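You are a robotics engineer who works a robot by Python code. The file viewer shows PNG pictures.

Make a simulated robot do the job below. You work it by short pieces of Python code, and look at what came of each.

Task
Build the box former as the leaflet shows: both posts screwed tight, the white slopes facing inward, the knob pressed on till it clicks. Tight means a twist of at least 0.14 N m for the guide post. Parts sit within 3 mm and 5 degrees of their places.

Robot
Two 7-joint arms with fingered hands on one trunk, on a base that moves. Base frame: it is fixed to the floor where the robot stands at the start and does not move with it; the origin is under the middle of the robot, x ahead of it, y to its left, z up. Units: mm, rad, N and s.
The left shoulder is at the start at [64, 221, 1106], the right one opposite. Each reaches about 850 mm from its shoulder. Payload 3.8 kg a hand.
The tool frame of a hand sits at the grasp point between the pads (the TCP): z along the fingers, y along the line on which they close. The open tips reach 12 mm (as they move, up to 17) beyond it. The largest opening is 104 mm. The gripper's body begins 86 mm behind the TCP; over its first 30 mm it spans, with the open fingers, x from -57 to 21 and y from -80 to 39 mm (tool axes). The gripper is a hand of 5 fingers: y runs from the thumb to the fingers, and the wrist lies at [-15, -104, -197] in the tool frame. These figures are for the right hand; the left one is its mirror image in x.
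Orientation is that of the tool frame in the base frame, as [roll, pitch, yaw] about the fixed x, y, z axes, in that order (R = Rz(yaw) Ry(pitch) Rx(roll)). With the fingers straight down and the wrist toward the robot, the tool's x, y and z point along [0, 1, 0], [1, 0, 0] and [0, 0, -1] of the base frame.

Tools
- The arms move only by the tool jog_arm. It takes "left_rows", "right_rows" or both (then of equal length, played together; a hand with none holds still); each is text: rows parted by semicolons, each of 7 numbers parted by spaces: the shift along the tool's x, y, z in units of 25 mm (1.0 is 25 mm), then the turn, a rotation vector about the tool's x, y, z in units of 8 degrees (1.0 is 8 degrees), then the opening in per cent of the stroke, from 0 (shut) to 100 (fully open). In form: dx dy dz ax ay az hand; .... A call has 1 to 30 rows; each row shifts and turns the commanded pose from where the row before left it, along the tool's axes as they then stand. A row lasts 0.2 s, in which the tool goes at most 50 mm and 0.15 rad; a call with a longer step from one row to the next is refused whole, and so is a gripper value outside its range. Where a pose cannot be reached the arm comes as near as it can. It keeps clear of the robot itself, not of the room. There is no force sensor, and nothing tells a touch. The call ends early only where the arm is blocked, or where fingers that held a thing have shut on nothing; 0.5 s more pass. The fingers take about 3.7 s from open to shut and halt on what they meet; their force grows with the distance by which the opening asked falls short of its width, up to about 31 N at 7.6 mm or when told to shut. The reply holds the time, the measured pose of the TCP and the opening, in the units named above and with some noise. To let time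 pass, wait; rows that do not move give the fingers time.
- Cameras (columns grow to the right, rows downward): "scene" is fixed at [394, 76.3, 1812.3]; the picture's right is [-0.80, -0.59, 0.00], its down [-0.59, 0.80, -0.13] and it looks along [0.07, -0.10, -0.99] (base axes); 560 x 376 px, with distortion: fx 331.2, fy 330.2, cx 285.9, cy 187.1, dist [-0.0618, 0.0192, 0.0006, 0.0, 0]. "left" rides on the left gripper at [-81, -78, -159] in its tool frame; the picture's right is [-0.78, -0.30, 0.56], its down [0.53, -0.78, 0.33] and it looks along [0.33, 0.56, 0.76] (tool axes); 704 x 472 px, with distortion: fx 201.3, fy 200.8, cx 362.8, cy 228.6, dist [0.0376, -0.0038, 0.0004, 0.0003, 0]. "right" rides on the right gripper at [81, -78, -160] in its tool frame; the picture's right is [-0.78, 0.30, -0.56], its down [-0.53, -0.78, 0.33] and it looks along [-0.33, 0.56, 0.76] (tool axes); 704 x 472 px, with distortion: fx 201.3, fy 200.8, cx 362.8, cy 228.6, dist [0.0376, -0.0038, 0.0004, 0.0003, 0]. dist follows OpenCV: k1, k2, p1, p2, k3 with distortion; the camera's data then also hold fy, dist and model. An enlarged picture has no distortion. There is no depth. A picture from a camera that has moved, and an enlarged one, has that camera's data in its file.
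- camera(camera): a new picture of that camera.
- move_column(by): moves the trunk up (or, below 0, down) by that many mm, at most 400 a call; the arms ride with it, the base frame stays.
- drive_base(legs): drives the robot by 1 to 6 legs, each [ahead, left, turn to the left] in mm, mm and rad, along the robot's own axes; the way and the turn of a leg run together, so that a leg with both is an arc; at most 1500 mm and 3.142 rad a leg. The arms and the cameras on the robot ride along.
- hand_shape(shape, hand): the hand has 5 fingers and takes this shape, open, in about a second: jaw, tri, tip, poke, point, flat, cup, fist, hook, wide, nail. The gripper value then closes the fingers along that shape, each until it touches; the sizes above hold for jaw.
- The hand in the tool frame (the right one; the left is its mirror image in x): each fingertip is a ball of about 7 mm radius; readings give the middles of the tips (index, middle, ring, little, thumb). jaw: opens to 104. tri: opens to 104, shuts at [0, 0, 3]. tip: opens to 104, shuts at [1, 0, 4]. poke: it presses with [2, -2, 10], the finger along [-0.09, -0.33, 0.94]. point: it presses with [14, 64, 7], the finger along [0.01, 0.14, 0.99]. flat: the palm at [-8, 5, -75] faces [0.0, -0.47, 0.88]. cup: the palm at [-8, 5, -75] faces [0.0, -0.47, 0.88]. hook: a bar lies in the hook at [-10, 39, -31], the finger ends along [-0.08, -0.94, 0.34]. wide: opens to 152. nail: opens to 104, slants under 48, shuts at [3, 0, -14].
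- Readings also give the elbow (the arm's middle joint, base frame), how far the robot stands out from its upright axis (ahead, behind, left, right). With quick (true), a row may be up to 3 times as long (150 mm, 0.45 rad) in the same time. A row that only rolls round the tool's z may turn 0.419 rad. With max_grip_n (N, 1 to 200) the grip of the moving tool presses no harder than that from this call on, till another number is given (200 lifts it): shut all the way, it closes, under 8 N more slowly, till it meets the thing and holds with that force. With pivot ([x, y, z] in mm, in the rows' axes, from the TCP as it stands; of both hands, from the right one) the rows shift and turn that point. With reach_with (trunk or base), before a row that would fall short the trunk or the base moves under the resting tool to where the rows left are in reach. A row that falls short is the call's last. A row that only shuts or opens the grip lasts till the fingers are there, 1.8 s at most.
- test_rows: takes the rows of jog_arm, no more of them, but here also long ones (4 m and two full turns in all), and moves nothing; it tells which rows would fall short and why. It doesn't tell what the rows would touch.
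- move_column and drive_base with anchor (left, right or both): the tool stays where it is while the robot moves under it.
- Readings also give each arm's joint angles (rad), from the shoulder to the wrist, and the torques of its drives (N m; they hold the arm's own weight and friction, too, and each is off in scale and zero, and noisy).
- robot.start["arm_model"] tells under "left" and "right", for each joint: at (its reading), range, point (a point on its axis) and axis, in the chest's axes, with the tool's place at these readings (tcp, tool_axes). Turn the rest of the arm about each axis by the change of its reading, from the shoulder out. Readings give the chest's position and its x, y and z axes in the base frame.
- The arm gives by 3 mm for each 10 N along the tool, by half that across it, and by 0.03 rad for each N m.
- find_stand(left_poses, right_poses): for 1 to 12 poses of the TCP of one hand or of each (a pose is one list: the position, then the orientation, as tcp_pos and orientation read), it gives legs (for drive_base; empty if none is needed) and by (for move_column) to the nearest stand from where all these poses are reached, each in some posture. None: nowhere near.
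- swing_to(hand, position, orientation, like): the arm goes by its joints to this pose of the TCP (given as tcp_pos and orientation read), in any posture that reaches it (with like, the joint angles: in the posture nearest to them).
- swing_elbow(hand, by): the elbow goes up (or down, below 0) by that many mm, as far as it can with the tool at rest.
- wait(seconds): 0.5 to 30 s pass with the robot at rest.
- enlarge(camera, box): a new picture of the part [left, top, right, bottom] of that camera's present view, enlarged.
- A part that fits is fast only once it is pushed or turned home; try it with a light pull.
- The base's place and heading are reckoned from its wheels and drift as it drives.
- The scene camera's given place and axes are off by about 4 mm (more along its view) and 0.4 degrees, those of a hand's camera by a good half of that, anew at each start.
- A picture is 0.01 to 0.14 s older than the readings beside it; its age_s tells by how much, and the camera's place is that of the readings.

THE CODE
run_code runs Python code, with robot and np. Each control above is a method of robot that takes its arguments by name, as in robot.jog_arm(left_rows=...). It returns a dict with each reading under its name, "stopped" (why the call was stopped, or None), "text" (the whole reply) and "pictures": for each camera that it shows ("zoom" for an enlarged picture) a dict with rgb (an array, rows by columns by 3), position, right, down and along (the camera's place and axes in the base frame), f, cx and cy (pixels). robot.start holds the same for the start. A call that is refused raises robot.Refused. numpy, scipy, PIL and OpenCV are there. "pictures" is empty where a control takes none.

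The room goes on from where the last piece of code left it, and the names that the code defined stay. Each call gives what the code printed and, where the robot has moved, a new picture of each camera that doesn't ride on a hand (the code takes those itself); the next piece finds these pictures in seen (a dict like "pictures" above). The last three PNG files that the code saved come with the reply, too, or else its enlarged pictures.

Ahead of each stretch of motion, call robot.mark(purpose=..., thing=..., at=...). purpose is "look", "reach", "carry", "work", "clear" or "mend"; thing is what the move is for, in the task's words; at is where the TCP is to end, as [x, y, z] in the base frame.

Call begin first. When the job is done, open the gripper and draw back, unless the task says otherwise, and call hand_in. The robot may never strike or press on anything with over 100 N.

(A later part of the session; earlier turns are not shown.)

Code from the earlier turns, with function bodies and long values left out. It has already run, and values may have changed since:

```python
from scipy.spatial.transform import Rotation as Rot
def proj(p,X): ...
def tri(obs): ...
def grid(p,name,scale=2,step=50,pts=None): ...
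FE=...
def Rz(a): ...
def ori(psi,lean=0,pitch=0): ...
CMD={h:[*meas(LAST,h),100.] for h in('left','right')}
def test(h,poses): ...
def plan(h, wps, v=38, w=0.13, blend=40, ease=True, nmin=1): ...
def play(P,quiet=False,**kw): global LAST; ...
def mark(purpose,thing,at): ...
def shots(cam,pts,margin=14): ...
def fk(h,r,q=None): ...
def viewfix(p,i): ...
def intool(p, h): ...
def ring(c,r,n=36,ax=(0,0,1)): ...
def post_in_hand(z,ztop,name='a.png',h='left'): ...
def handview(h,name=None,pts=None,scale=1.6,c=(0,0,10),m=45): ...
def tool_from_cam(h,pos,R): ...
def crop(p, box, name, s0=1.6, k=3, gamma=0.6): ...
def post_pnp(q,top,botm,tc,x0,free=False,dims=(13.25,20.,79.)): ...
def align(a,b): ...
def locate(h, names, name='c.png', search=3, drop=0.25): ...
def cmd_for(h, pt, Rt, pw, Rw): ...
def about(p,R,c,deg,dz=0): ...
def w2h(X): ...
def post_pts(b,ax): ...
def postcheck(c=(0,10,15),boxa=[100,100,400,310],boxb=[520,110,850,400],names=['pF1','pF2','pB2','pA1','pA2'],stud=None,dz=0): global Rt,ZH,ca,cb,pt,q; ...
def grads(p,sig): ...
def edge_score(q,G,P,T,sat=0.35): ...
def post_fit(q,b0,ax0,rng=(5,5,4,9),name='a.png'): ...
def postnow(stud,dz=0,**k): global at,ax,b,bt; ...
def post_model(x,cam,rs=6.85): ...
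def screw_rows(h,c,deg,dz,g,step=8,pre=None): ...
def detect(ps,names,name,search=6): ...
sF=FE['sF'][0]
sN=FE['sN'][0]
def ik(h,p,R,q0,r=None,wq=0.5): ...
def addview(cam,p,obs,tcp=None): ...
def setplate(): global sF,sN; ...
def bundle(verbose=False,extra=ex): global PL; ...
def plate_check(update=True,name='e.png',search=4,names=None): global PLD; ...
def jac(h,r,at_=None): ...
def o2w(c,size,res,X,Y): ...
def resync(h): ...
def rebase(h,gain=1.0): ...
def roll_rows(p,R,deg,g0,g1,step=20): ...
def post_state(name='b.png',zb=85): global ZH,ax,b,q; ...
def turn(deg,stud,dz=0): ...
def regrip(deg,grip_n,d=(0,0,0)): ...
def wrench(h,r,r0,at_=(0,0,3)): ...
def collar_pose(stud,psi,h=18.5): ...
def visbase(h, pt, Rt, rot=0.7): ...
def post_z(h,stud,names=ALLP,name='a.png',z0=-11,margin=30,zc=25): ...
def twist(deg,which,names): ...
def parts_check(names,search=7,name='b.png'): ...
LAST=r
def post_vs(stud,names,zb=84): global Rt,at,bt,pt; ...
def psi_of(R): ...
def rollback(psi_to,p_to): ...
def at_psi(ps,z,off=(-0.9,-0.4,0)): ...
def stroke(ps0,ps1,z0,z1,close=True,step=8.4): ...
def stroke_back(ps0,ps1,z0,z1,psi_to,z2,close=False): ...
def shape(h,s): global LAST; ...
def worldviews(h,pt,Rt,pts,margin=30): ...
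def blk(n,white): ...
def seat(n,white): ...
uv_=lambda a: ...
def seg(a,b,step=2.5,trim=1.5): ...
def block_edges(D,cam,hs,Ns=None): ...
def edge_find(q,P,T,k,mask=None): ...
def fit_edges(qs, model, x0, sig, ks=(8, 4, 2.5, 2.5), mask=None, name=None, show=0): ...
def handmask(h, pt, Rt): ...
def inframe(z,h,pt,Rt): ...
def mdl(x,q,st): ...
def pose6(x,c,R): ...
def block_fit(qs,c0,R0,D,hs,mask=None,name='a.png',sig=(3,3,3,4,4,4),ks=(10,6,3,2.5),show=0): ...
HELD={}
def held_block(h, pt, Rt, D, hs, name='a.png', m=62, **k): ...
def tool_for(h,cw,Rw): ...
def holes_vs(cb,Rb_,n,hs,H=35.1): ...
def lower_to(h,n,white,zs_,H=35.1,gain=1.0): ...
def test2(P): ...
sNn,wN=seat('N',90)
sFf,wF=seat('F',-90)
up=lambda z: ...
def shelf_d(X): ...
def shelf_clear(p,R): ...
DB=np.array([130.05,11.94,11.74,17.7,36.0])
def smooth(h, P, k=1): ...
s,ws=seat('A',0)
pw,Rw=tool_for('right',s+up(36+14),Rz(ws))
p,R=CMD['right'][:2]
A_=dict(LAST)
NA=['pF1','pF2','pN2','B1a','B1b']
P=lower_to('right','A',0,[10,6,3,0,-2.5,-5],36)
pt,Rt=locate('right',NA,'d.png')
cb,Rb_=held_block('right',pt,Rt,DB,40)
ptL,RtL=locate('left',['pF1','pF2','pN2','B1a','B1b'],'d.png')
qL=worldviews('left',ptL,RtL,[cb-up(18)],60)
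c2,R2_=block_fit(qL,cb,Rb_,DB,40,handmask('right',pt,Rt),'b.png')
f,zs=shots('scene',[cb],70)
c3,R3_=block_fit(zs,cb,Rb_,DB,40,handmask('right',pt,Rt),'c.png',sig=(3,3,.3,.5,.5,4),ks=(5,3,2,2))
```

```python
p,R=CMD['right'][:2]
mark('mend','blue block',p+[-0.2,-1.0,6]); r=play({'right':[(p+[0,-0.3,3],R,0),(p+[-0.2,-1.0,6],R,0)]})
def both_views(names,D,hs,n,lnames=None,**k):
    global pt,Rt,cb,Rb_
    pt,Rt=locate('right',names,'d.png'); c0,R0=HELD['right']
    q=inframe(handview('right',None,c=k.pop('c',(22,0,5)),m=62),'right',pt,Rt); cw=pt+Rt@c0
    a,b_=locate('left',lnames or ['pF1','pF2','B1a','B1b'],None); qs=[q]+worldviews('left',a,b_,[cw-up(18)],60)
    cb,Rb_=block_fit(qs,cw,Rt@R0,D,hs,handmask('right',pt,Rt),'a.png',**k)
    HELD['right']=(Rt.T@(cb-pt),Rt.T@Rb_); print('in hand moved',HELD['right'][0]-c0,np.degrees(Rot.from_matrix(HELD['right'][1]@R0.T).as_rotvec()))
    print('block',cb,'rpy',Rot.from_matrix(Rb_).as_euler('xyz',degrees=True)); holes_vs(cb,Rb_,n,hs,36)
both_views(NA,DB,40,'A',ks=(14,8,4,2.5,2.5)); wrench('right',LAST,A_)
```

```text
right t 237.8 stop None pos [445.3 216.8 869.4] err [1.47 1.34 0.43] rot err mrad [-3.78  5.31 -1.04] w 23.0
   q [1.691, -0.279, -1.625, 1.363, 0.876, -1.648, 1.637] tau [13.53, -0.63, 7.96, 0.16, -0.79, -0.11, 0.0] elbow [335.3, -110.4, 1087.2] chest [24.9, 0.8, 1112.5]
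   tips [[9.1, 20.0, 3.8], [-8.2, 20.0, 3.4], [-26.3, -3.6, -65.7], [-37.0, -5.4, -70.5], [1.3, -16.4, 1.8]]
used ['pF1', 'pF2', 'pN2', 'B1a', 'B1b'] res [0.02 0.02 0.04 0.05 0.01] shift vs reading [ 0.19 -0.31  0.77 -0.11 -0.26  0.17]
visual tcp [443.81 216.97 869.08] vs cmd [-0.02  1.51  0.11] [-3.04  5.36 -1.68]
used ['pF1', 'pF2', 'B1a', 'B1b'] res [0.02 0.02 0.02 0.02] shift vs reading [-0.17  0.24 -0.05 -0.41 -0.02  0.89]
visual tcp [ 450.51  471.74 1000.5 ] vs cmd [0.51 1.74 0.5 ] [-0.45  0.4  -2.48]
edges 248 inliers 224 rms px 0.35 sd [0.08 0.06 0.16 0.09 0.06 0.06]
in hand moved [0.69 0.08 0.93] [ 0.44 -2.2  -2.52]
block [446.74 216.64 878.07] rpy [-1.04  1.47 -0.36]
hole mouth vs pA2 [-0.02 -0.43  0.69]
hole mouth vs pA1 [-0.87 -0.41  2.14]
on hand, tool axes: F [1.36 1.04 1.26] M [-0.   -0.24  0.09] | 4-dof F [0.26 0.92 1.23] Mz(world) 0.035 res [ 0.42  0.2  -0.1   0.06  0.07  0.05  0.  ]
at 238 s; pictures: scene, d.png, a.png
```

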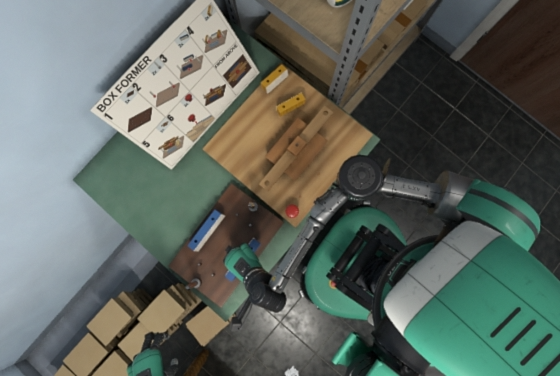

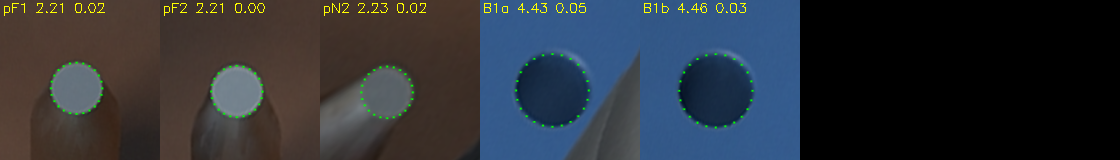

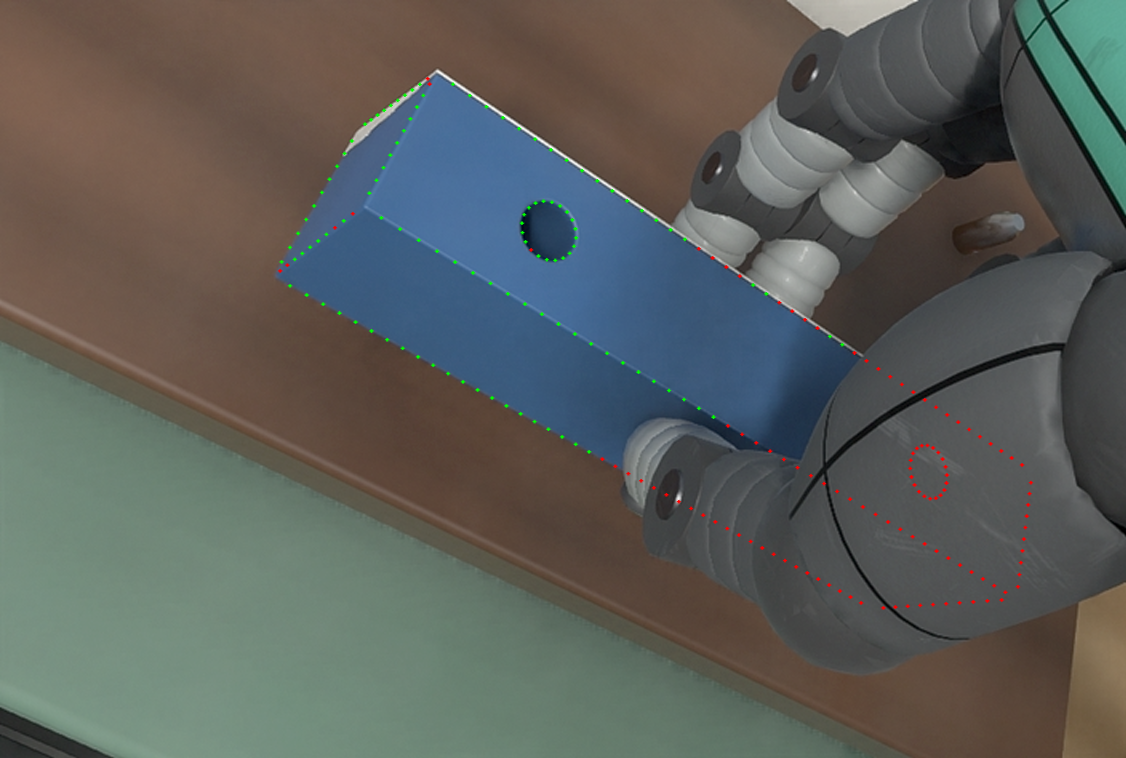

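```python
p,R=CMD['right'][:2]
mark('carry','blue block',p-up(21)); r=play({'right':[(p+[0.1,0,-1.3],R,0),(p+[0.2,0,-2.8],R,0),(p+[0.2,0,-4.4],R,0),(p+[0.2,0,-6],R,0)]})
both_views(NA,DB,40,'A',ks=(14,8,4,2.5,2.5)); wrench('right',LAST,A_)
```

```text
right t 238.9 stop None pos [444.9 214.9 863.5] err [ 0.87 -0.56  0.53] rot err mrad [-2.8   4.29 -1.97] w 23.0
   q [1.682, -0.279, -1.632, 1.363, 0.869, -1.642, 1.644] tau [12.56, -1.11, 7.24, 0.29, -0.69, -0.24, 0.01] elbow [333.8, -111.9, 1084.7] chest [25.7, 0.9, 1112.7]
   tips [[9.1, 20.0, 3.8], [-8.2, 20.0, 3.4], [-26.3, -3.6, -65.7], [-37.0, -5.4, -70.5], [1.3, -16.4, 1.8]]
used ['pF1', 'pF2', 'pN2', 'B1a', 'B1b'] res [0.01 0.02 0.02 0.02 0.03] shift vs reading [-0.01  1.68 -0.66 -0.18  0.72 -0.17]
visual tcp [443.44 216.89 864.18] vs cmd [-0.59  1.43  1.21] [-2.23  4.86 -1.96]
used ['pF1', 'pF2', 'B1a', 'B1b'] res [0.01 0.01 0.03 0.03] shift vs reading [-0.13  0.35 -0.01 -0.55  0.06  0.68]
visual tcp [ 450.73  471.84 1000.43] vs cmd [0.73 1.84 0.43] [-0.62  0.65 -2.72]
edges 248 inliers 222 rms px 0.31 sd [0.07 0.05 0.15 0.09 0.06 0.06]
in hand moved [ 0.07 -0.13 -0.36] [-0.17 -0.03 -0.31]
block [446.24 216.65 873.53] rpy [-1.03  1.3  -0.05]
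hole mouth vs pA2 [-0.61 -0.41 -3.84]
hole mouth vs pA1 [-1.04 -0.39 -2.41]
on hand, tool axes: F [ 0.08  1.83 -0.82] M [ 0.25  0.08 -0.14] | 4-dof F [ 0.34  1.26 -0.52] Mz(world) 0.075 res [ 0.21 -0.3  -0.24  0.15 -0.09 -0.04  0.  ]
at 239 s; pictures: scene, d.png, a.png
```

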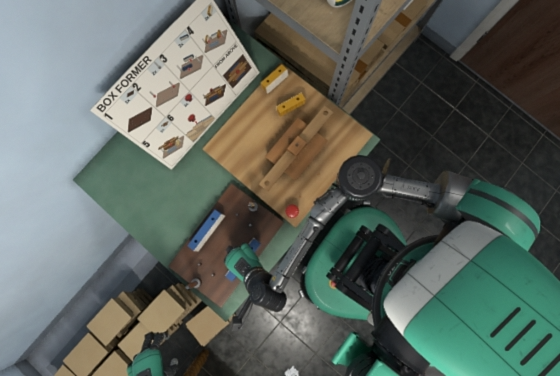

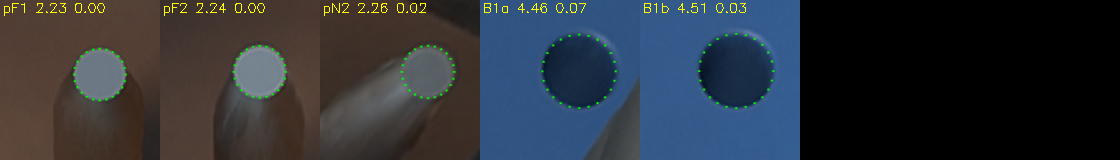

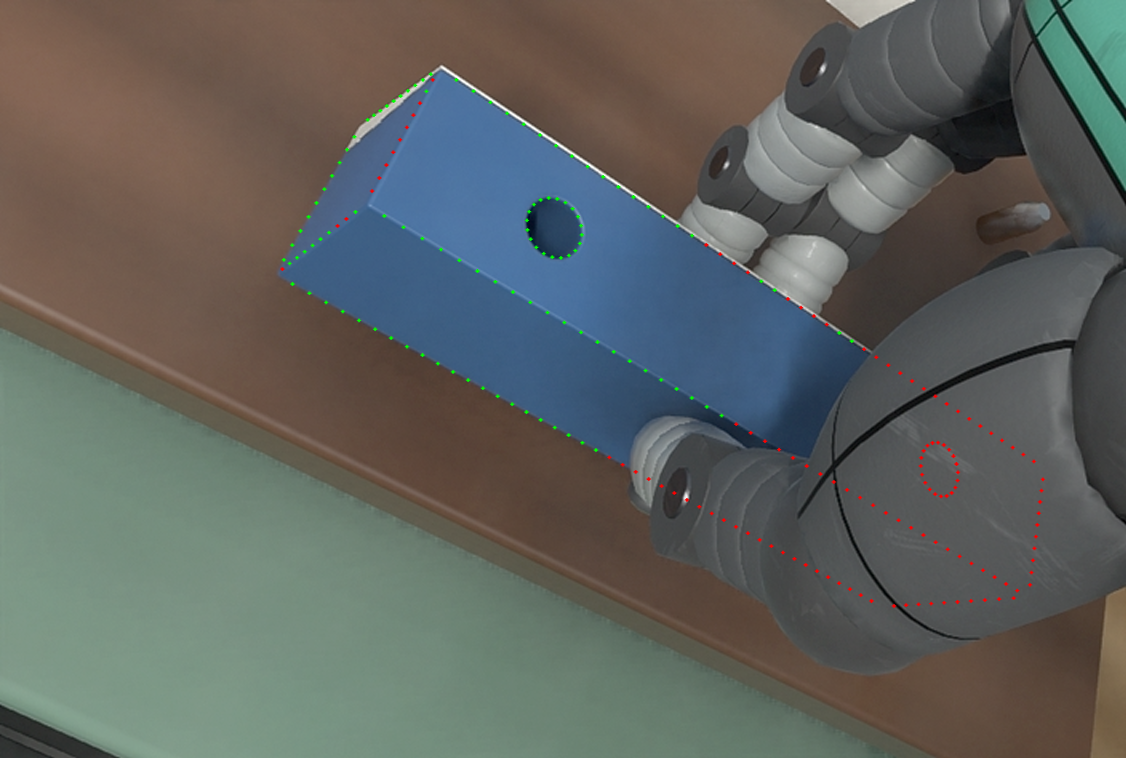

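```python
def push_home(h,n,white,z0,z1=-22.0,nrow=6,rot=0.8):
    p,R=CMD[h][:2]; e,Re,_=lower_to(h,n,white,[z1],36)[0]; rv=Rot.from_matrix(Re@R.T).as_rotvec(); P=[]
    for t in np.cumsum([.6]+[1]*(nrow-2)+[.6])/(nrow-.8):
        u=min(1,t*1.7); P.append((np.r_[(p+(e-p)*u)[:2],p[2]+(e[2]-p[2])*t],Rot.from_rotvec(rv*u*rot).as_matrix()@R,0))
    return play({h:P})
r=push_home('right','A',0,-3)
plate_check(name='e.png',names=['pF1','pF2','pN1','pN2']); both_views(NA,DB,40,'A',ks=(14,8,4,2.5,2.5),show=1); wrench('right',LAST,A_)
parts_check(['y1a','y1b','y2a','y2b','barL','kpin'],search=4,name='b.png')
```

```text
right t 240.3 stop None pos [444.7 214.6 848.3] err [ 0.44 -0.77  4.24] rot err mrad [-3.64 -0.09 -6.15] w 23.1
   q [1.607, -0.271, -1.628, 1.374, 0.771, -1.642, 1.649] tau [9.97, -2.01, 5.26, 0.49, -0.19, 0.13, 0.02] elbow [334.0, -116.8, 1061.2] chest [25.3, 0.2, 1112.8]
   tips [[9.5, 18.8, 4.4], [-8.2, 20.0, 3.4], [-26.3, -3.6, -65.7], [-37.0, -5.4, -70.5], [0.7, -16.4, 2.9]]
plate moved [-0.  0.] deg 0.00 ['pF1', 'pF2', 'pN1', 'pN2'] max res 0.03
used ['pF1', 'pF2', 'B1b'] res [0.02 0.03 0.02] shift vs reading [-0.68  1.25 -0.41  0.11  0.19 -0.14]
visual tcp [443.54 217.25 848.39] vs cmd [-0.72  1.87  4.33] [-1.41  1.37 -5.05]
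used ['pF1', 'pF2', 'B1a', 'B1b'] res [0.01 0.01 0.02 0.05] shift vs reading [-1.47  1.   -0.86  0.59  0.9   0.06]
visual tcp [ 450.08  471.5  1000.34] vs cmd [0.08 1.5  0.34] [-1.01 -1.68 -2.84]
edges 249 inliers 215 rms px 0.31 sd [0.07 0.05 0.14 0.09 0.06 0.05]
in hand moved [-0.18 -0.27 -0.46] [-0.35 -0.22 -0.14]
block [445.86 216.72 858.25] rpy [-0.39 -0.27  0.19]
hole mouth vs pA2 [ -0.16   0.06 -18.68]
hole mouth vs pA1 [ -0.29   0.07 -18.14]
on hand, tool axes: F [-3.17  2.96 -7.52] M [ 0.64  0.35 -0.3 ] | 4-dof F [-1.78  1.61 -6.71] Mz(world) 0.063 res [ 0.1  -0.82 -0.54  0.3  -0.27 -0.13  0.01]
y1a [ 718.8  -258.13  844.24] moved [-0.  0.  0.]
y1b [ 710.08 -307.35  844.23] moved [-0.01  0.01  0.  ]
y2a [ 629.6  -220.32  844.2 ] moved [ 0.18 -0.04  0.  ]
y2b [ 609.66 -266.25  844.24] moved [-0.15  0.15  0.  ]
barL [524.     1.49 864.22] moved [-0.37  0.17  0.  ]
kpin [ 518.57 -135.58  900.41] moved [0.17 0.28 0.  ]
at 240 s; pictures: scene, d.png, a.png, b.png
```

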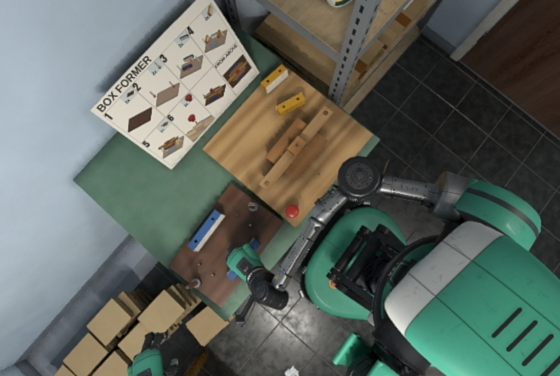

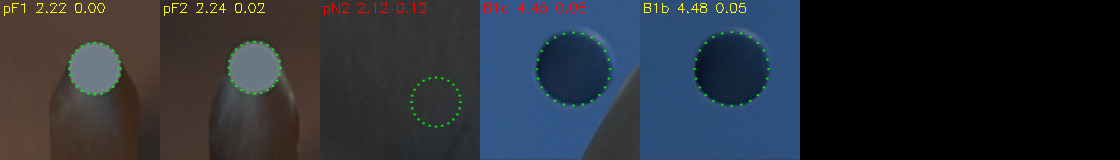

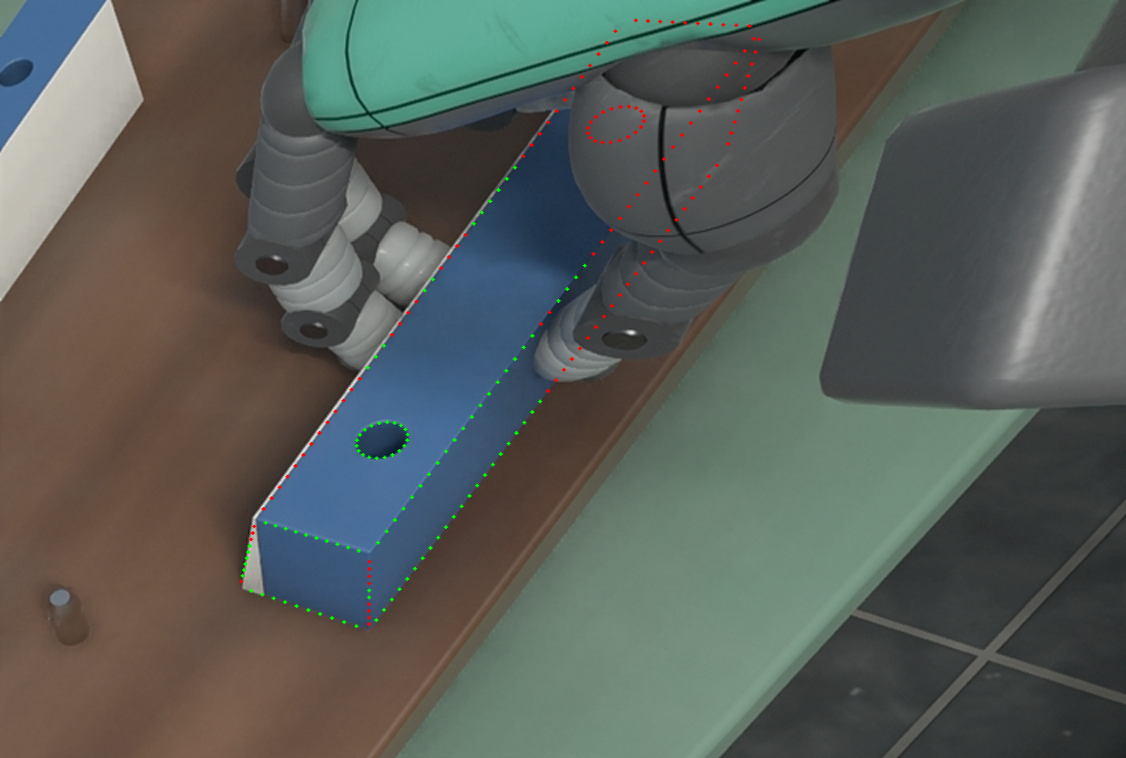

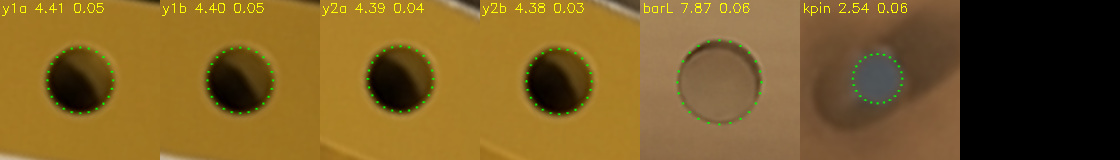

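```python
q=inframe(handview('right',None,c=(0,-10,-25),m=62),'right',pt,Rt); grid(q,'a.png',1.6)
a_,b__=locate('left',['pF1','pF2','B1a','B1b'],None); qL=worldviews('left',a_,b__,[pt+Rt@[0,-10,-45]],62)[0]; grid(qL,'b.png',1.6)
```

```text
used ['pF1', 'pF2', 'B1a', 'B1b'] res [0.01 0.01 0.02 0.04] shift vs reading [-1.48  1.01 -0.85  0.59  0.88  0.06]
visual tcp [ 450.07  471.5  1000.36] vs cmd [0.07 1.5  0.36] [-1.01 -1.69 -2.84]
at 240 s; pictures: a.png, b.png
```

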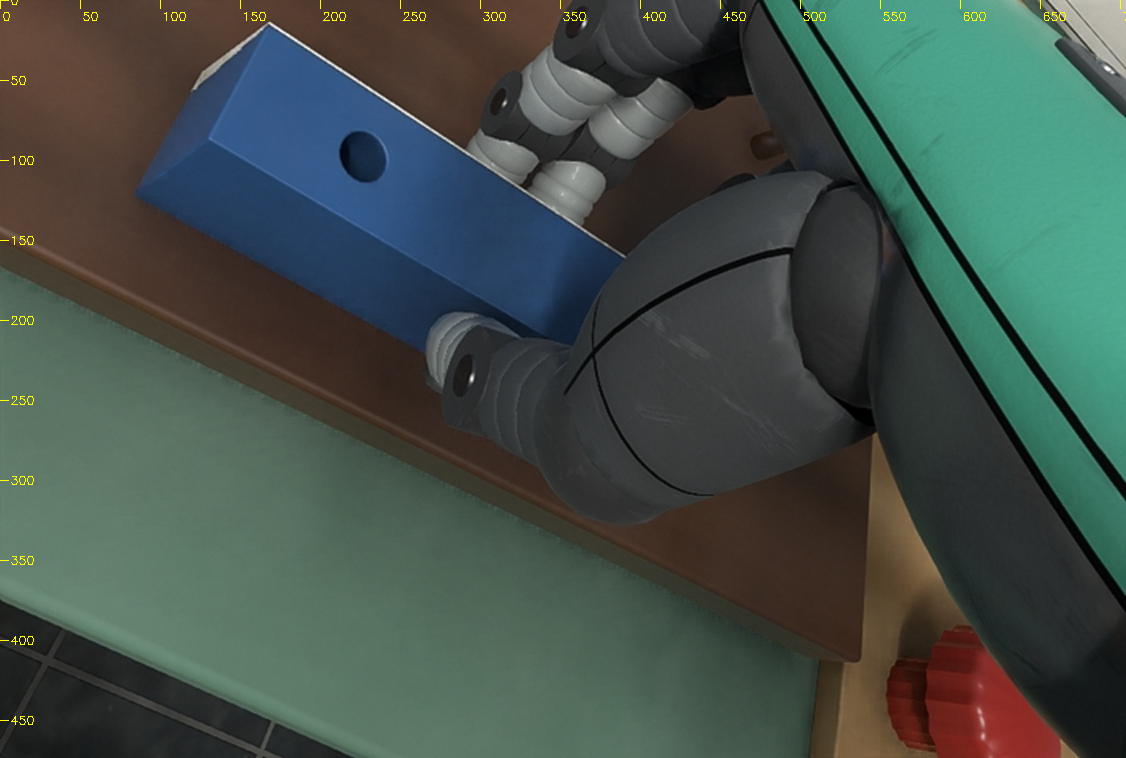

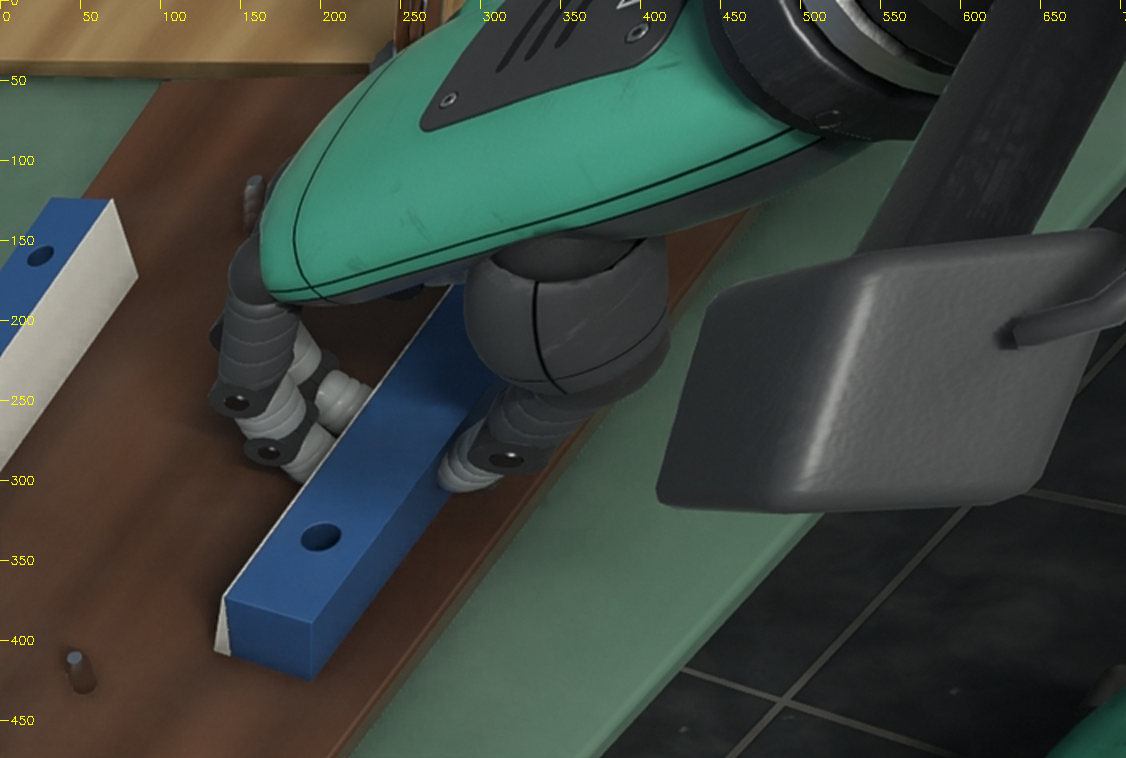

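```python
for nm,u1,u2,rr in (('IP disc',(463,375),(506,460),0),('DIP disc',(499,100),(268,452),0),('PIP disc',(575,25),(237,402),0),('seam cross',(594,355),(550,381),0),('MCP ball',(618,440),(600,340),84),('thenar',(745,335),(566,300),158)):
    X,e_=tri([(q,np.array(u1)/1.6),(qL,np.array(u2)/1.6)]); print(nm,Rt.T@(X-pt),e_,'r %.1f'%(rr/1.6/q['f']*np.linalg.norm(X-q['position'])))
def hand_balls(half):
    # right hand in tri, tips at +-half
    C=[([0,-half,3],[0,-half-12,-19],10),([0,-half-12,-19],[0,-half*0.4-38,-50],13),([0,-half*0.4-36,-52],[0,-half*0.3-27,-72],16),([0,-half*0.3-27,-70],[0,-35,-100],22),
       ([-25,-5,-56],[-26,12,-42],10),([-37,-7,-62],[-42,8,-50],10),([-26,12,-42],[-28,28,-55],11),([-42,8,-50],[-46,22,-60],11),([-46,20,-80],[-44,-30,-115],14),([10,26,-80],[8,-30,-115],14),([-15,26,-80],[-15,-40,-125],20),
       ([9,half,3],[9,half+10,-13],9),([9,half+10,-13],[10,half*0.6+24,-36],10),([10,half*0.6+24,-36],[11,28,-76],11),([-9,half,3],[-9,half+11,-12],9),([-9,half+11,-12],[-9,half*0.6+30,-34],10),([-9,half*0.6+30,-34],[-9,30,-76],11)]
    return np.vstack([np.linspace(a,b_,7) for a,b_,_ in C]),np.repeat([c_[2] for c_ in C],7)
def post_clear(p,R,stud,half):
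    S,rad=hand_balls(half); W=p+S@R.T; d=np.hypot(*(W[:,:2]-stud[:2]).T)
    return round(min((np.hypot(np.maximum(d-6.9,0),np.maximum(W[:,2]-922.7,0))-rad).min(),(np.hypot(np.maximum(d-13.5,0),np.maximum(W[:,2]-844,0))-rad).min()),1)
for L in (-15,-20,-25,-30):
    print(L,[(off,min(post_clear(np.r_[sNn[0]-off,sNn[1]+dy,848+dz],ori(90.3,L),sN,hf) for dz in (0,10,20,40,60) for dy in (-2,1) for hf in (17,26))) for off in (8,12,16,20,24)])
print('end grip far',[(L,post_clear(np.r_[sFf[0],sFf[1]-1,848],ori(0,L),sF,52)) for L in (0,10,22)])
```

```text
IP disc [  9.54 -25.68 -16.72] [0.04, 0.04] r 0.0
DIP disc [17.96 28.95 -9.64] [0.09, 0.09] r 0.0
PIP disc [ 18.94  36.09 -32.49] [0.2, 0.2] r 0.0
seam cross [ 18.95 -33.51 -64.64] [0.25, 0.25] r 0.0
MCP ball [ -9.86 -30.17 -36.88] [1.22, 1.22] r 13.5
thenar [ 13.31 -30.76 -82.44] [0.48, 0.48] r 17.9
-15 [(8, np.float64(-5.5)), (12, np.float64(-1.9)), (16, np.float64(0.4)), (20, np.float64(3.1)), (24, np.float64(6.2))]
-20 [(8, np.float64(-4.1)), (12, np.float64(-2.0)), (16, np.float64(0.3)), (20, np.float64(3.0)), (24, np.float64(6.0))]
-25 [(8, np.float64(-3.8)), (12, np.float64(-2.1)), (16, np.float64(0.1)), (20, np.float64(2.8)), (24, np.float64(5.8))]
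-30 [(8, np.float64(-3.9)), (12, np.float64(-2.2)), (16, np.float64(-0.0)), (20, np.float64(2.6)), (24, np.float64(5.6))]
end grip far [(0, np.float64(22.1)), (10, np.float64(35.8)), (22, np.float64(42.3))]
at 240 s; pictures: none, as the robot has not moved
```

```python
cy2,wy2=blk('y2',-25); Ry2=ori(wy2,-20); gy2=cy2+uv_(wy2)*0.3+uv_(wy2+90)*18.5-up(8)
p,R=CMD['right'][:2]
def release_then(h,wps,g=36,dz=3,**k):
    p,R=CMD[h][:2]; P=[(p+up(dz),R,g)]; keep=list(CMD[h]); CMD[h]=list(P[0])
    P+=smooth(h,plan(h,wps,**k)); CMD[h]=keep; return P
P=release_then('right',[(p+up(135),R,40),([530,10,972],ori(-11,-11),41),(gy2+up(70),Ry2,41),(gy2+up(32),Ry2,41)],v=34,blend=45)
print(len(P),test('right',P)[:40],min(shelf_clear(q[0],q[1])[0] for q in P)); print([q[0].round(0).tolist() for q in P])
mark('reach','yellow block',gy2); r=play({'right':P})
plate_check(name='e.png',names=['pF1','pF2','pN1','pN2'])
FE['B2a']=(FE['pA1'][0]+up(16.7),FE['b1a'][1]); FE['B2b']=(FE['pA2'][0]+up(16.7),FE['b1a'][1])
def two_view(names,lnames):
    a,b_=locate('left',lnames,None); X0=[FE[k][0] for k in names]; zl=worldviews('left',a,b_,X0,14); f,zs=shots('scene',X0)
    detect(zl,names,'c.png',3); XL=dict(detect.X); detect(zs,names,'e.png',3); XS=dict(detect.X); out={}
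    for k in names:
        if k in XL and k in XS: X,e_=tri([(zl[0],proj(zl[0],XL[k])[0]),(zs[0],proj(zs[0],XS[k])[0])]); print(k,X,e_); out[k]=X
    return out
two_view(['B1a','B1b','B2a','B2b','pF1','pN2'],['pF1','pF2','pN1','pN2']); parts_check(['B1a','B1b','B2a','B2b'],3,'c.png')
pt,Rt=locate('right',['y2a','y2b','y1a','y1b','kpin'],'d.png'); print('want',gy2+up(32))
DY=DB.copy(); DY[0]=90; HELD['right']=(Rt.T@(cy2-pt),Rt.T@Rz(wy2)); cb,Rb_=held_block('right',pt,Rt,DY,25,c=(0,0,30))
```

```text
25 every row is in reach
right fingertips a 88
[[444.0, 215.0, 847.0], [444.0, 215.0, 850.0], [444.0, 215.0, 861.0], [444.0, 215.0, 883.0], [444.0, 215.0, 912.0], [446.0, 212.0, 942.0], [450.0, 202.0, 963.0], [458.0, 182.0, 974.0], [469.0, 155.0, 977.0], [482.0, 125.0, 976.0], [495.0, 95.0, 975.0], [507.0, 65.0, 974.0], [520.0, 34.0, 972.0], [532.0, 4.0, 968.0], [544.0, -25.0, 962.0], [557.0, -55.0, 954.0], [569.0, -84.0, 946.0], [581.0, -113.0, 938.0], [593.0, -143.0, 929.0], [605.0, -172.0, 921.0], [616.0, -200.0, 911.0], [624.0, -218.0, 897.0], [627.0, -226.0, 881.0], [627.0, -226.0, 871.0], [627.0, -226.0, 868.0]]
right t 245.6 stop None pos [ 629.3 -227.5  869.6] err [ 2.03 -1.06  1.38] rot err mrad [ 0.76 -0.94 -0.97] w 43.8
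   q [1.833, 0.6, -1.799, 1.478, 0.93, -1.52, 1.244] tau [16.31, -0.3, 7.43, -0.53, -0.9, -0.13, 0.07] elbow [322.8, -360.0, 1114.9] chest [25.8, -0.1, 1111.9]
   tips [[9.4, 28.0, 4.5], [-9.3, 27.8, 2.9], [-24.8, -7.3, -55.3], [-36.0, -8.1, -61.5], [0.0, -28.9, 1.4]]
plate moved [ 0.   -0.01] deg 0.00 ['pF1', 'pF2', 'pN1', 'pN2'] max res 0.03
used ['pF1', 'pF2', 'pN1', 'pN2'] res [0.02 0.   0.01 0.01] shift vs reading [ 0.37  0.12 -0.1   0.7   0.06 -1.58]
visual tcp [ 450.71  471.37 1000.43] vs cmd [0.71 1.37 0.43] [ 0.17 -0.39 -2.74]
B1a [587.83 177.16 857.23] [0.08, 0.08]
B1b [587.39 257.07 857.2 ] [0.04, 0.04]
B2a [446.76 176.61 857.43] [0.04, 0.04]
B2b [446.47 256.68 857.74] [0.09, 0.09]
pF1 [491.47 307.29 840.64] [0.02, 0.02]
pN2 [542.41 126.16 840.59] [0.07, 0.07]
B1a [587.86 177.2  857.38] moved [ 0.2  -0.01  0.  ]
B1b [587.4  257.07 857.34] moved [ 0.16 -0.1   0.  ]
B2a [446.72 176.61 857.37] moved [0.26 0.21 0.  ]
B2b [446.47 256.55 857.37] moved [0.4  0.14 0.  ]
used ['y2a', 'y2b', 'y1a'] res [0.06 0.07 0.02] shift vs reading [ 0.56  2.27  0.35  0.    0.53 -0.7 ]
visual tcp [ 627.84 -224.36  869.23] vs cmd [0.57 2.08 1.01] [-0.8  -1.29 -1.8 ]
want [ 627.27 -226.44  868.22]
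edges 140 inliers 107 rms px 0.33 sd [0.08 0.22 0.27 0.17 0.1  0.1 ]
in hand moved [ 1.09 -2.12 -5.48] [-0.76 -1.61  0.95]
block [ 618.84 -239.77  848.99] rpy [ -1.6   -1.04 -24.09]
at 246 s; pictures: scene, c.png, d.png, a.png
```

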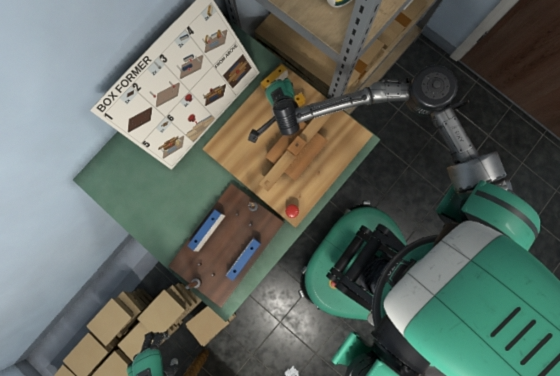

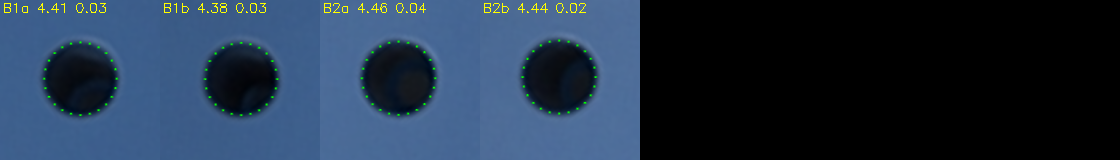

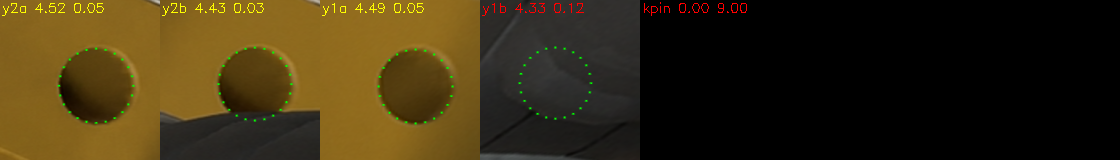

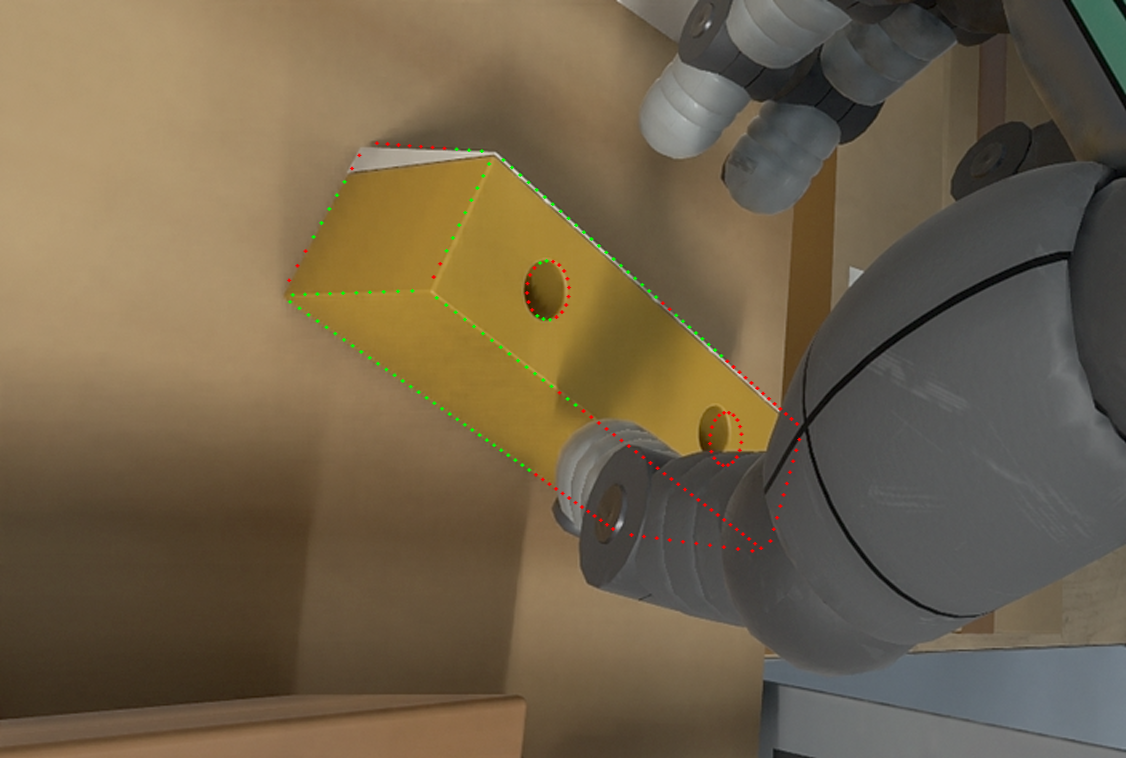

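```python
e,Re=cmd_for('right',pt,Rt,gy2,Ry2); Re=Ry2
P=plan('right',[(e,Re,39)],v=9); print(len(P)); r=play({'right':P})
pt,Rt=locate('right',['y2a','y2b','y1a','y1b'],'d.png'); print('want',gy2)
def block_edges(D,cam,hs,Ns=None):
    L,wb,wt,wo,H=D; l=L/2
    V={'bt':(-wb,0),'wt':(wt,0),'wo':(wo,-H),'bo':(-wb,-H),'wv':(wt,-H),'wm':(wt,-H*0.3),'wn':(wt+0.8+(wo-wt-0.8)*0.3,-H*0.3)}
    vis={'top':cam[2]>0,'back':cam[0]<-wb,'white':(cam[0]-wt)*H+cam[2]*(wo-wt)>0,1:cam[1]>l,-1:cam[1]<-l,'bot':False}
    if Ns is not None: vis=Ns
    P=[];T=[]
    def add(a,b,n):
        a=np.array(a,float);b=np.array(b,float); t=(np.arange(n)+1)/(n+1); P.append(a+t[:,None]*(b-a)); T.append(np.tile((b-a)/np.linalg.norm(b-a),(n,1)))
    for k,f in (('bt',('top','back')),('wt',('top','white')),('wo',('white',)),('bo',('back',))):
        if any(vis[x] for x in f): add((V[k][0],-l,V[k][1]),(V[k][0],l,V[k][1]),30 if k!='wt' or vis['white'] else 16)
    for s in (1,-1):
        for a,b_,f in (('bt','wt','top'),('wn','wo','white'),('bt','bo','back'),('bo','wo','bot'),('wm','wv','bot')):
            if vis[s] or vis[f]: add((V[a][0],s*l,V[a][1]),(V[b_][0],s*l,V[b_][1]),10)
        th=np.arange(24)*np.pi/12
        P.append(np.c_[4.47*np.cos(th),s*hs+4.47*np.sin(th),0*th]); T.append(np.c_[-np.sin(th),np.cos(th),0*th])
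    return np.vstack(P),np.vstack(T),vis
def cal_dims(h,c,w,D0,hs,cc=(5,0,5),extra=[]):
    qh=inframe(handview(h,None,c=cc,m=55),h,pt,Rt); hm=handmask(h,pt,Rt); Rb=Rz(w)
    def mdl(x,q,st):
        P,T,st=block_edges(x[:5],Rb.T@(q['position']-c),hs,st); return P@Rb.T+c,T@Rb.T,st
    return fit_edges([qh]+extra,mdl,D0,[2,1,1,1,0.05],ks=(6,3,2,2),mask=hm,name='b.png')
DY=cal_dims('right',cy2,wy2,[90,12,11.7,17.7,36],25); print(DY)
HELD['right']=(Rt.T@(cy2-pt),Rt.T@Rz(wy2)); cb,Rb_=held_block('right',pt,Rt,DY,25,c=(5,0,5),m=55,ks=(6,3,2,2))
```

```text
6
right t 247.4 stop None pos [ 626.8 -226.5  835. ] err [ 0.09  2.01 -0.21] rot err mrad [ 0.76 -0.94 -0.97] w 41.5
   q [1.773, 0.593, -1.813, 1.464, 0.887, -1.482, 1.278] tau [16.9, 0.5, 7.58, -0.26, -0.8, -0.21, 0.04] elbow [321.3, -361.3, 1101.9] chest [25.7, 0.0, 1111.9]
   tips [[9.4, 28.0, 4.5], [-9.0, 27.7, 3.6], [-24.8, -7.3, -55.3], [-37.2, -7.5, -61.3], [0.1, -27.6, 3.1]]
used ['y2a'] res [0.01] shift vs reading [ 0.42  1.3  -0.42 -0.02  0.01  0.  ]
visual tcp [ 626.81 -225.23  836.38] vs cmd [0.1  3.28 1.18] [-1.61 -2.08 -1.24]
want [ 627.27 -226.44  836.22]
edges 103 inliers 94 rms px 0.35 sd [0.09 0.04 0.06 0.09 0.08]
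[90.76 12.09 11.95 16.95 35.21]
edges 103 inliers 96 rms px 0.33 sd [0.09 0.19 0.22 0.12 0.08 0.13]
in hand moved [-0.01  0.17  0.11] [-0.05 -0.01 -0.21]
block [ 619.76 -243.4   844.12] rpy [ -0.02   0.02 -23.26]
at 247 s; pictures: scene, d.png, b.png, a.png
```

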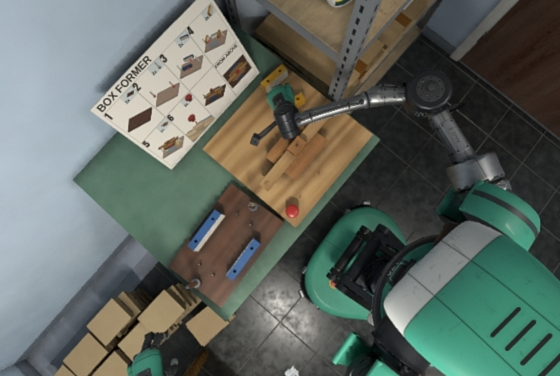

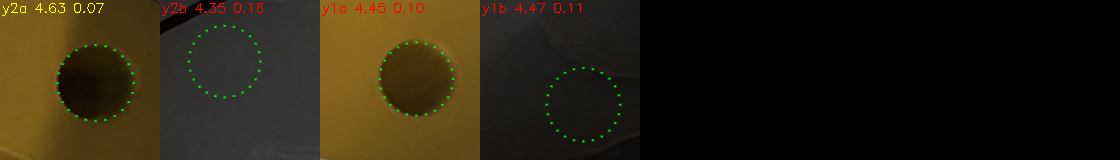

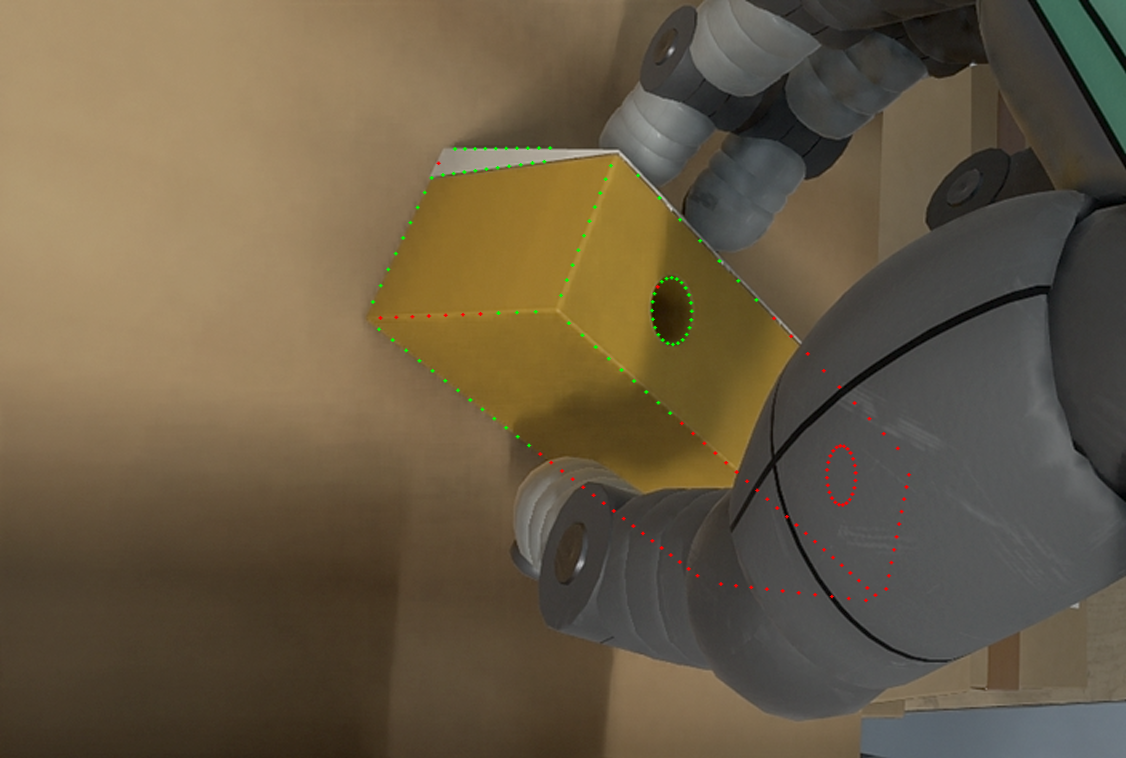

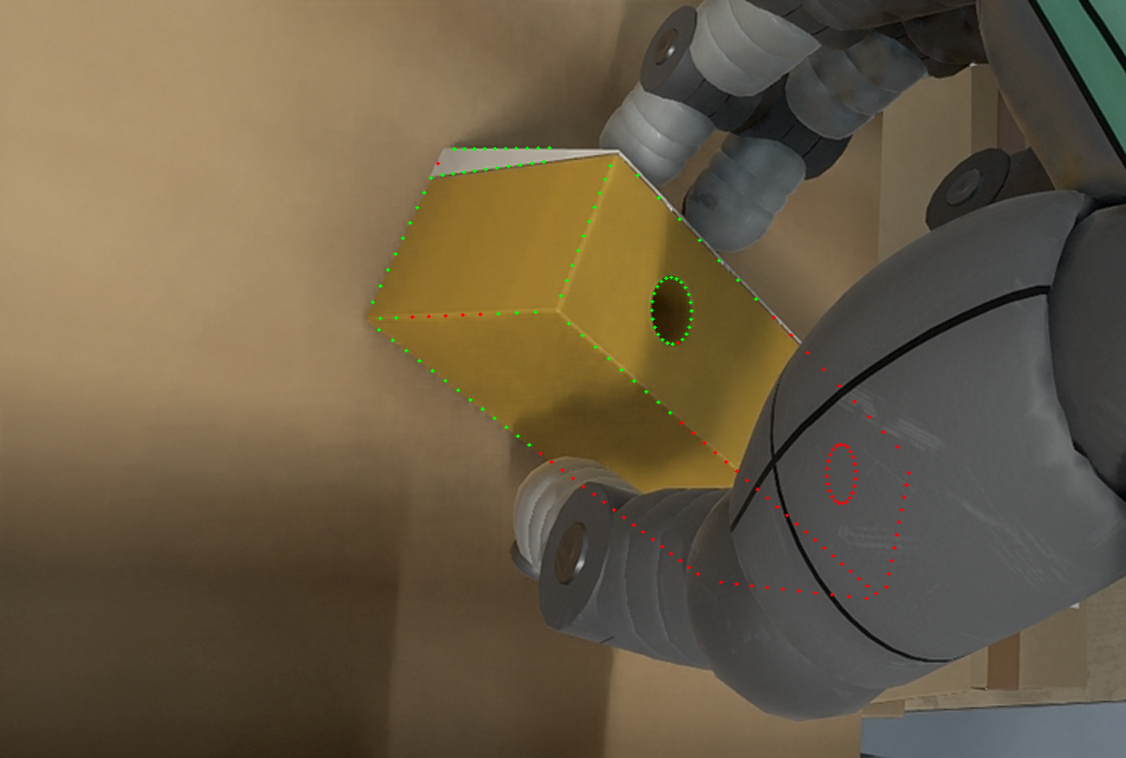

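```python
e=CMD['right'][0]+uv_(wy2)*0.8-up(0.7)
r=play({'right':[(e,Ry2,34),(e,Ry2,0)]},max_grip_n=22)
pt,Rt=locate('right',['y1a'],'d.png'); cb,Rb_=held_block('right',pt,Rt,DY,25,c=(5,0,5),m=55,ks=(14,8,4,2,2))
```

```text
right t 249.2 stop None pos [ 628.1 -228.7  834.8] err [0.66 0.13 0.29] rot err mrad [ 0.01 -2.66 -0.29] w 19.5
   q [1.773, 0.593, -1.813, 1.461, 0.885, -1.478, 1.276] tau [16.48, 0.42, 7.42, -0.51, -0.8, -0.21, 0.01] elbow [321.3, -361.3, 1101.9] chest [25.7, 0.0, 1111.9]
   tips [[7.3, 18.7, 4.2], [-9.5, 17.1, 3.3], [-24.6, -7.0, -61.2], [-35.3, -7.8, -66.3], [0.0, -18.2, 2.7]]
Traceback (most recent call last):
  File "code134", line 4, in <module>
    pt,Rt=locate('right',['y1a'],'d.png'); cb,Rb_=held_block('right',pt,Rt,DY,25,c=(5,0,5),m=55,ks=(14,8,4,2,2))
          ~~~~~~^^^^^^^^^^^^^^^^^^^^^^^^^
  File "code24", line 16, in locate
    s=least_squares(f,np.zeros(6),loss='soft_l1'); e=np.linalg.norm(s.fun[:-6].reshape(-1,3),axis=1)*0.07
  File "code24", line 13, in f
    pos,R=pose(n); d=(np.array([FE[k][0] for k in ks])-pos)@R
                      ~~~~~~~~~~~~~~~~~~~~~~~~~~~~~~~~^~~~
ValueError: operands could not be broadcast together with shapes (0,) (3,)
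at 249 s; pictures: scene, d.png
```

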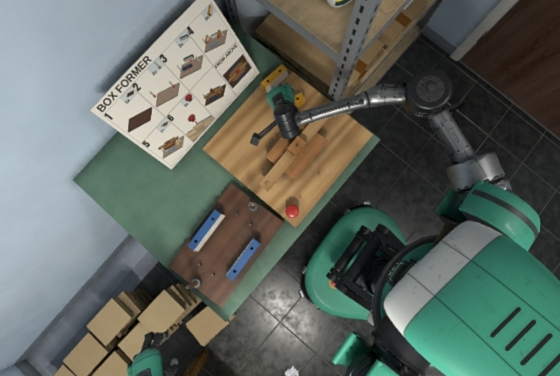

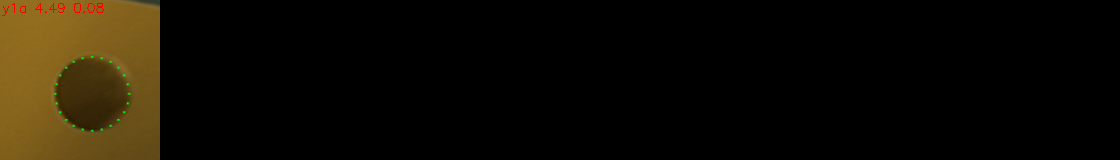

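```python
pt=pt+[0.7,-0.3,-0.5]; cb,Rb_=held_block('right',pt,Rt,DY,25,c=(5,0,5),m=55,ks=(14,8,4,2,2))
sNn,wN=seat('N',90); pw,Rw=tool_for('right',sNn+up(36+12),Rz(wN)); print(pw,psi_of(Rw),[post_clear(pw+up(dz),Rw,sN,hf) for dz,hf in ((80,18),(60,18),(40,18),(20,18),(0,18),(-31,18),(-31,25))])
p,R=CMD['right'][:2]
P=smooth('right',plan('right',[(p+up(75),R,0),([590,-60,985],ori(30,-20),0),(np.r_[pw[:2],985]+[-4,10,0],Rw,0)],v=30,w=0.125,blend=45))
print(len(P),test('right',P+[(pw,Rw,0),(pw-up(33),Rw,0)])[:40],[shelf_clear(q[0],q[1])[0] for q in P]); print([q[0].round(0).tolist() for q in P])
```

```text
edges 94 inliers 79 rms px 0.41 sd [0.1  0.21 0.25 0.17 0.13 0.16]
in hand moved [-0.14  0.6   0.78] [1.2  1.48 0.06]
block [ 620.85 -244.31  842.93] rpy [  1.47   1.13 -23.71]
[497.68 124.67 881.08] 90.24810107779811 [np.float64(33.7), np.float64(20.0), np.float64(14.4), np.float64(10.4), np.float64(10.4), np.float64(9.5), np.float64(4.1)]
23 every row is in reach
right fingertips a [88, 88, 88, 89, 93, 99, 105, 111, 117, 121, 124, 128, 130, 133, 134, 135, 136, 136, 136, 136, 136, 137, 137]
[[627.0, -229.0, 837.0], [627.0, -229.0, 847.0], [627.0, -228.0, 866.0], [626.0, -224.0, 889.0], [624.0, -214.0, 909.0], [620.0, -197.0, 923.0], [616.0, -176.0, 933.0], [611.0, -154.0, 943.0], [606.0, -132.0, 953.0], [601.0, -110.0, 963.0], [596.0, -88.0, 972.0], [589.0, -66.0, 979.0], [581.0, -44.0, 983.0], [571.0, -22.0, 985.0], [560.0, 1.0, 985.0], [549.0, 23.0, 985.0], [538.0, 45.0, 985.0], [527.0, 68.0, 985.0], [516.0, 90.0, 985.0], [506.0, 110.0, 985.0], [498.0, 125.0, 985.0], [495.0, 133.0, 985.0], [494.0, 135.0, 985.0]]
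at 249 s; pictures: scene, a.png
```

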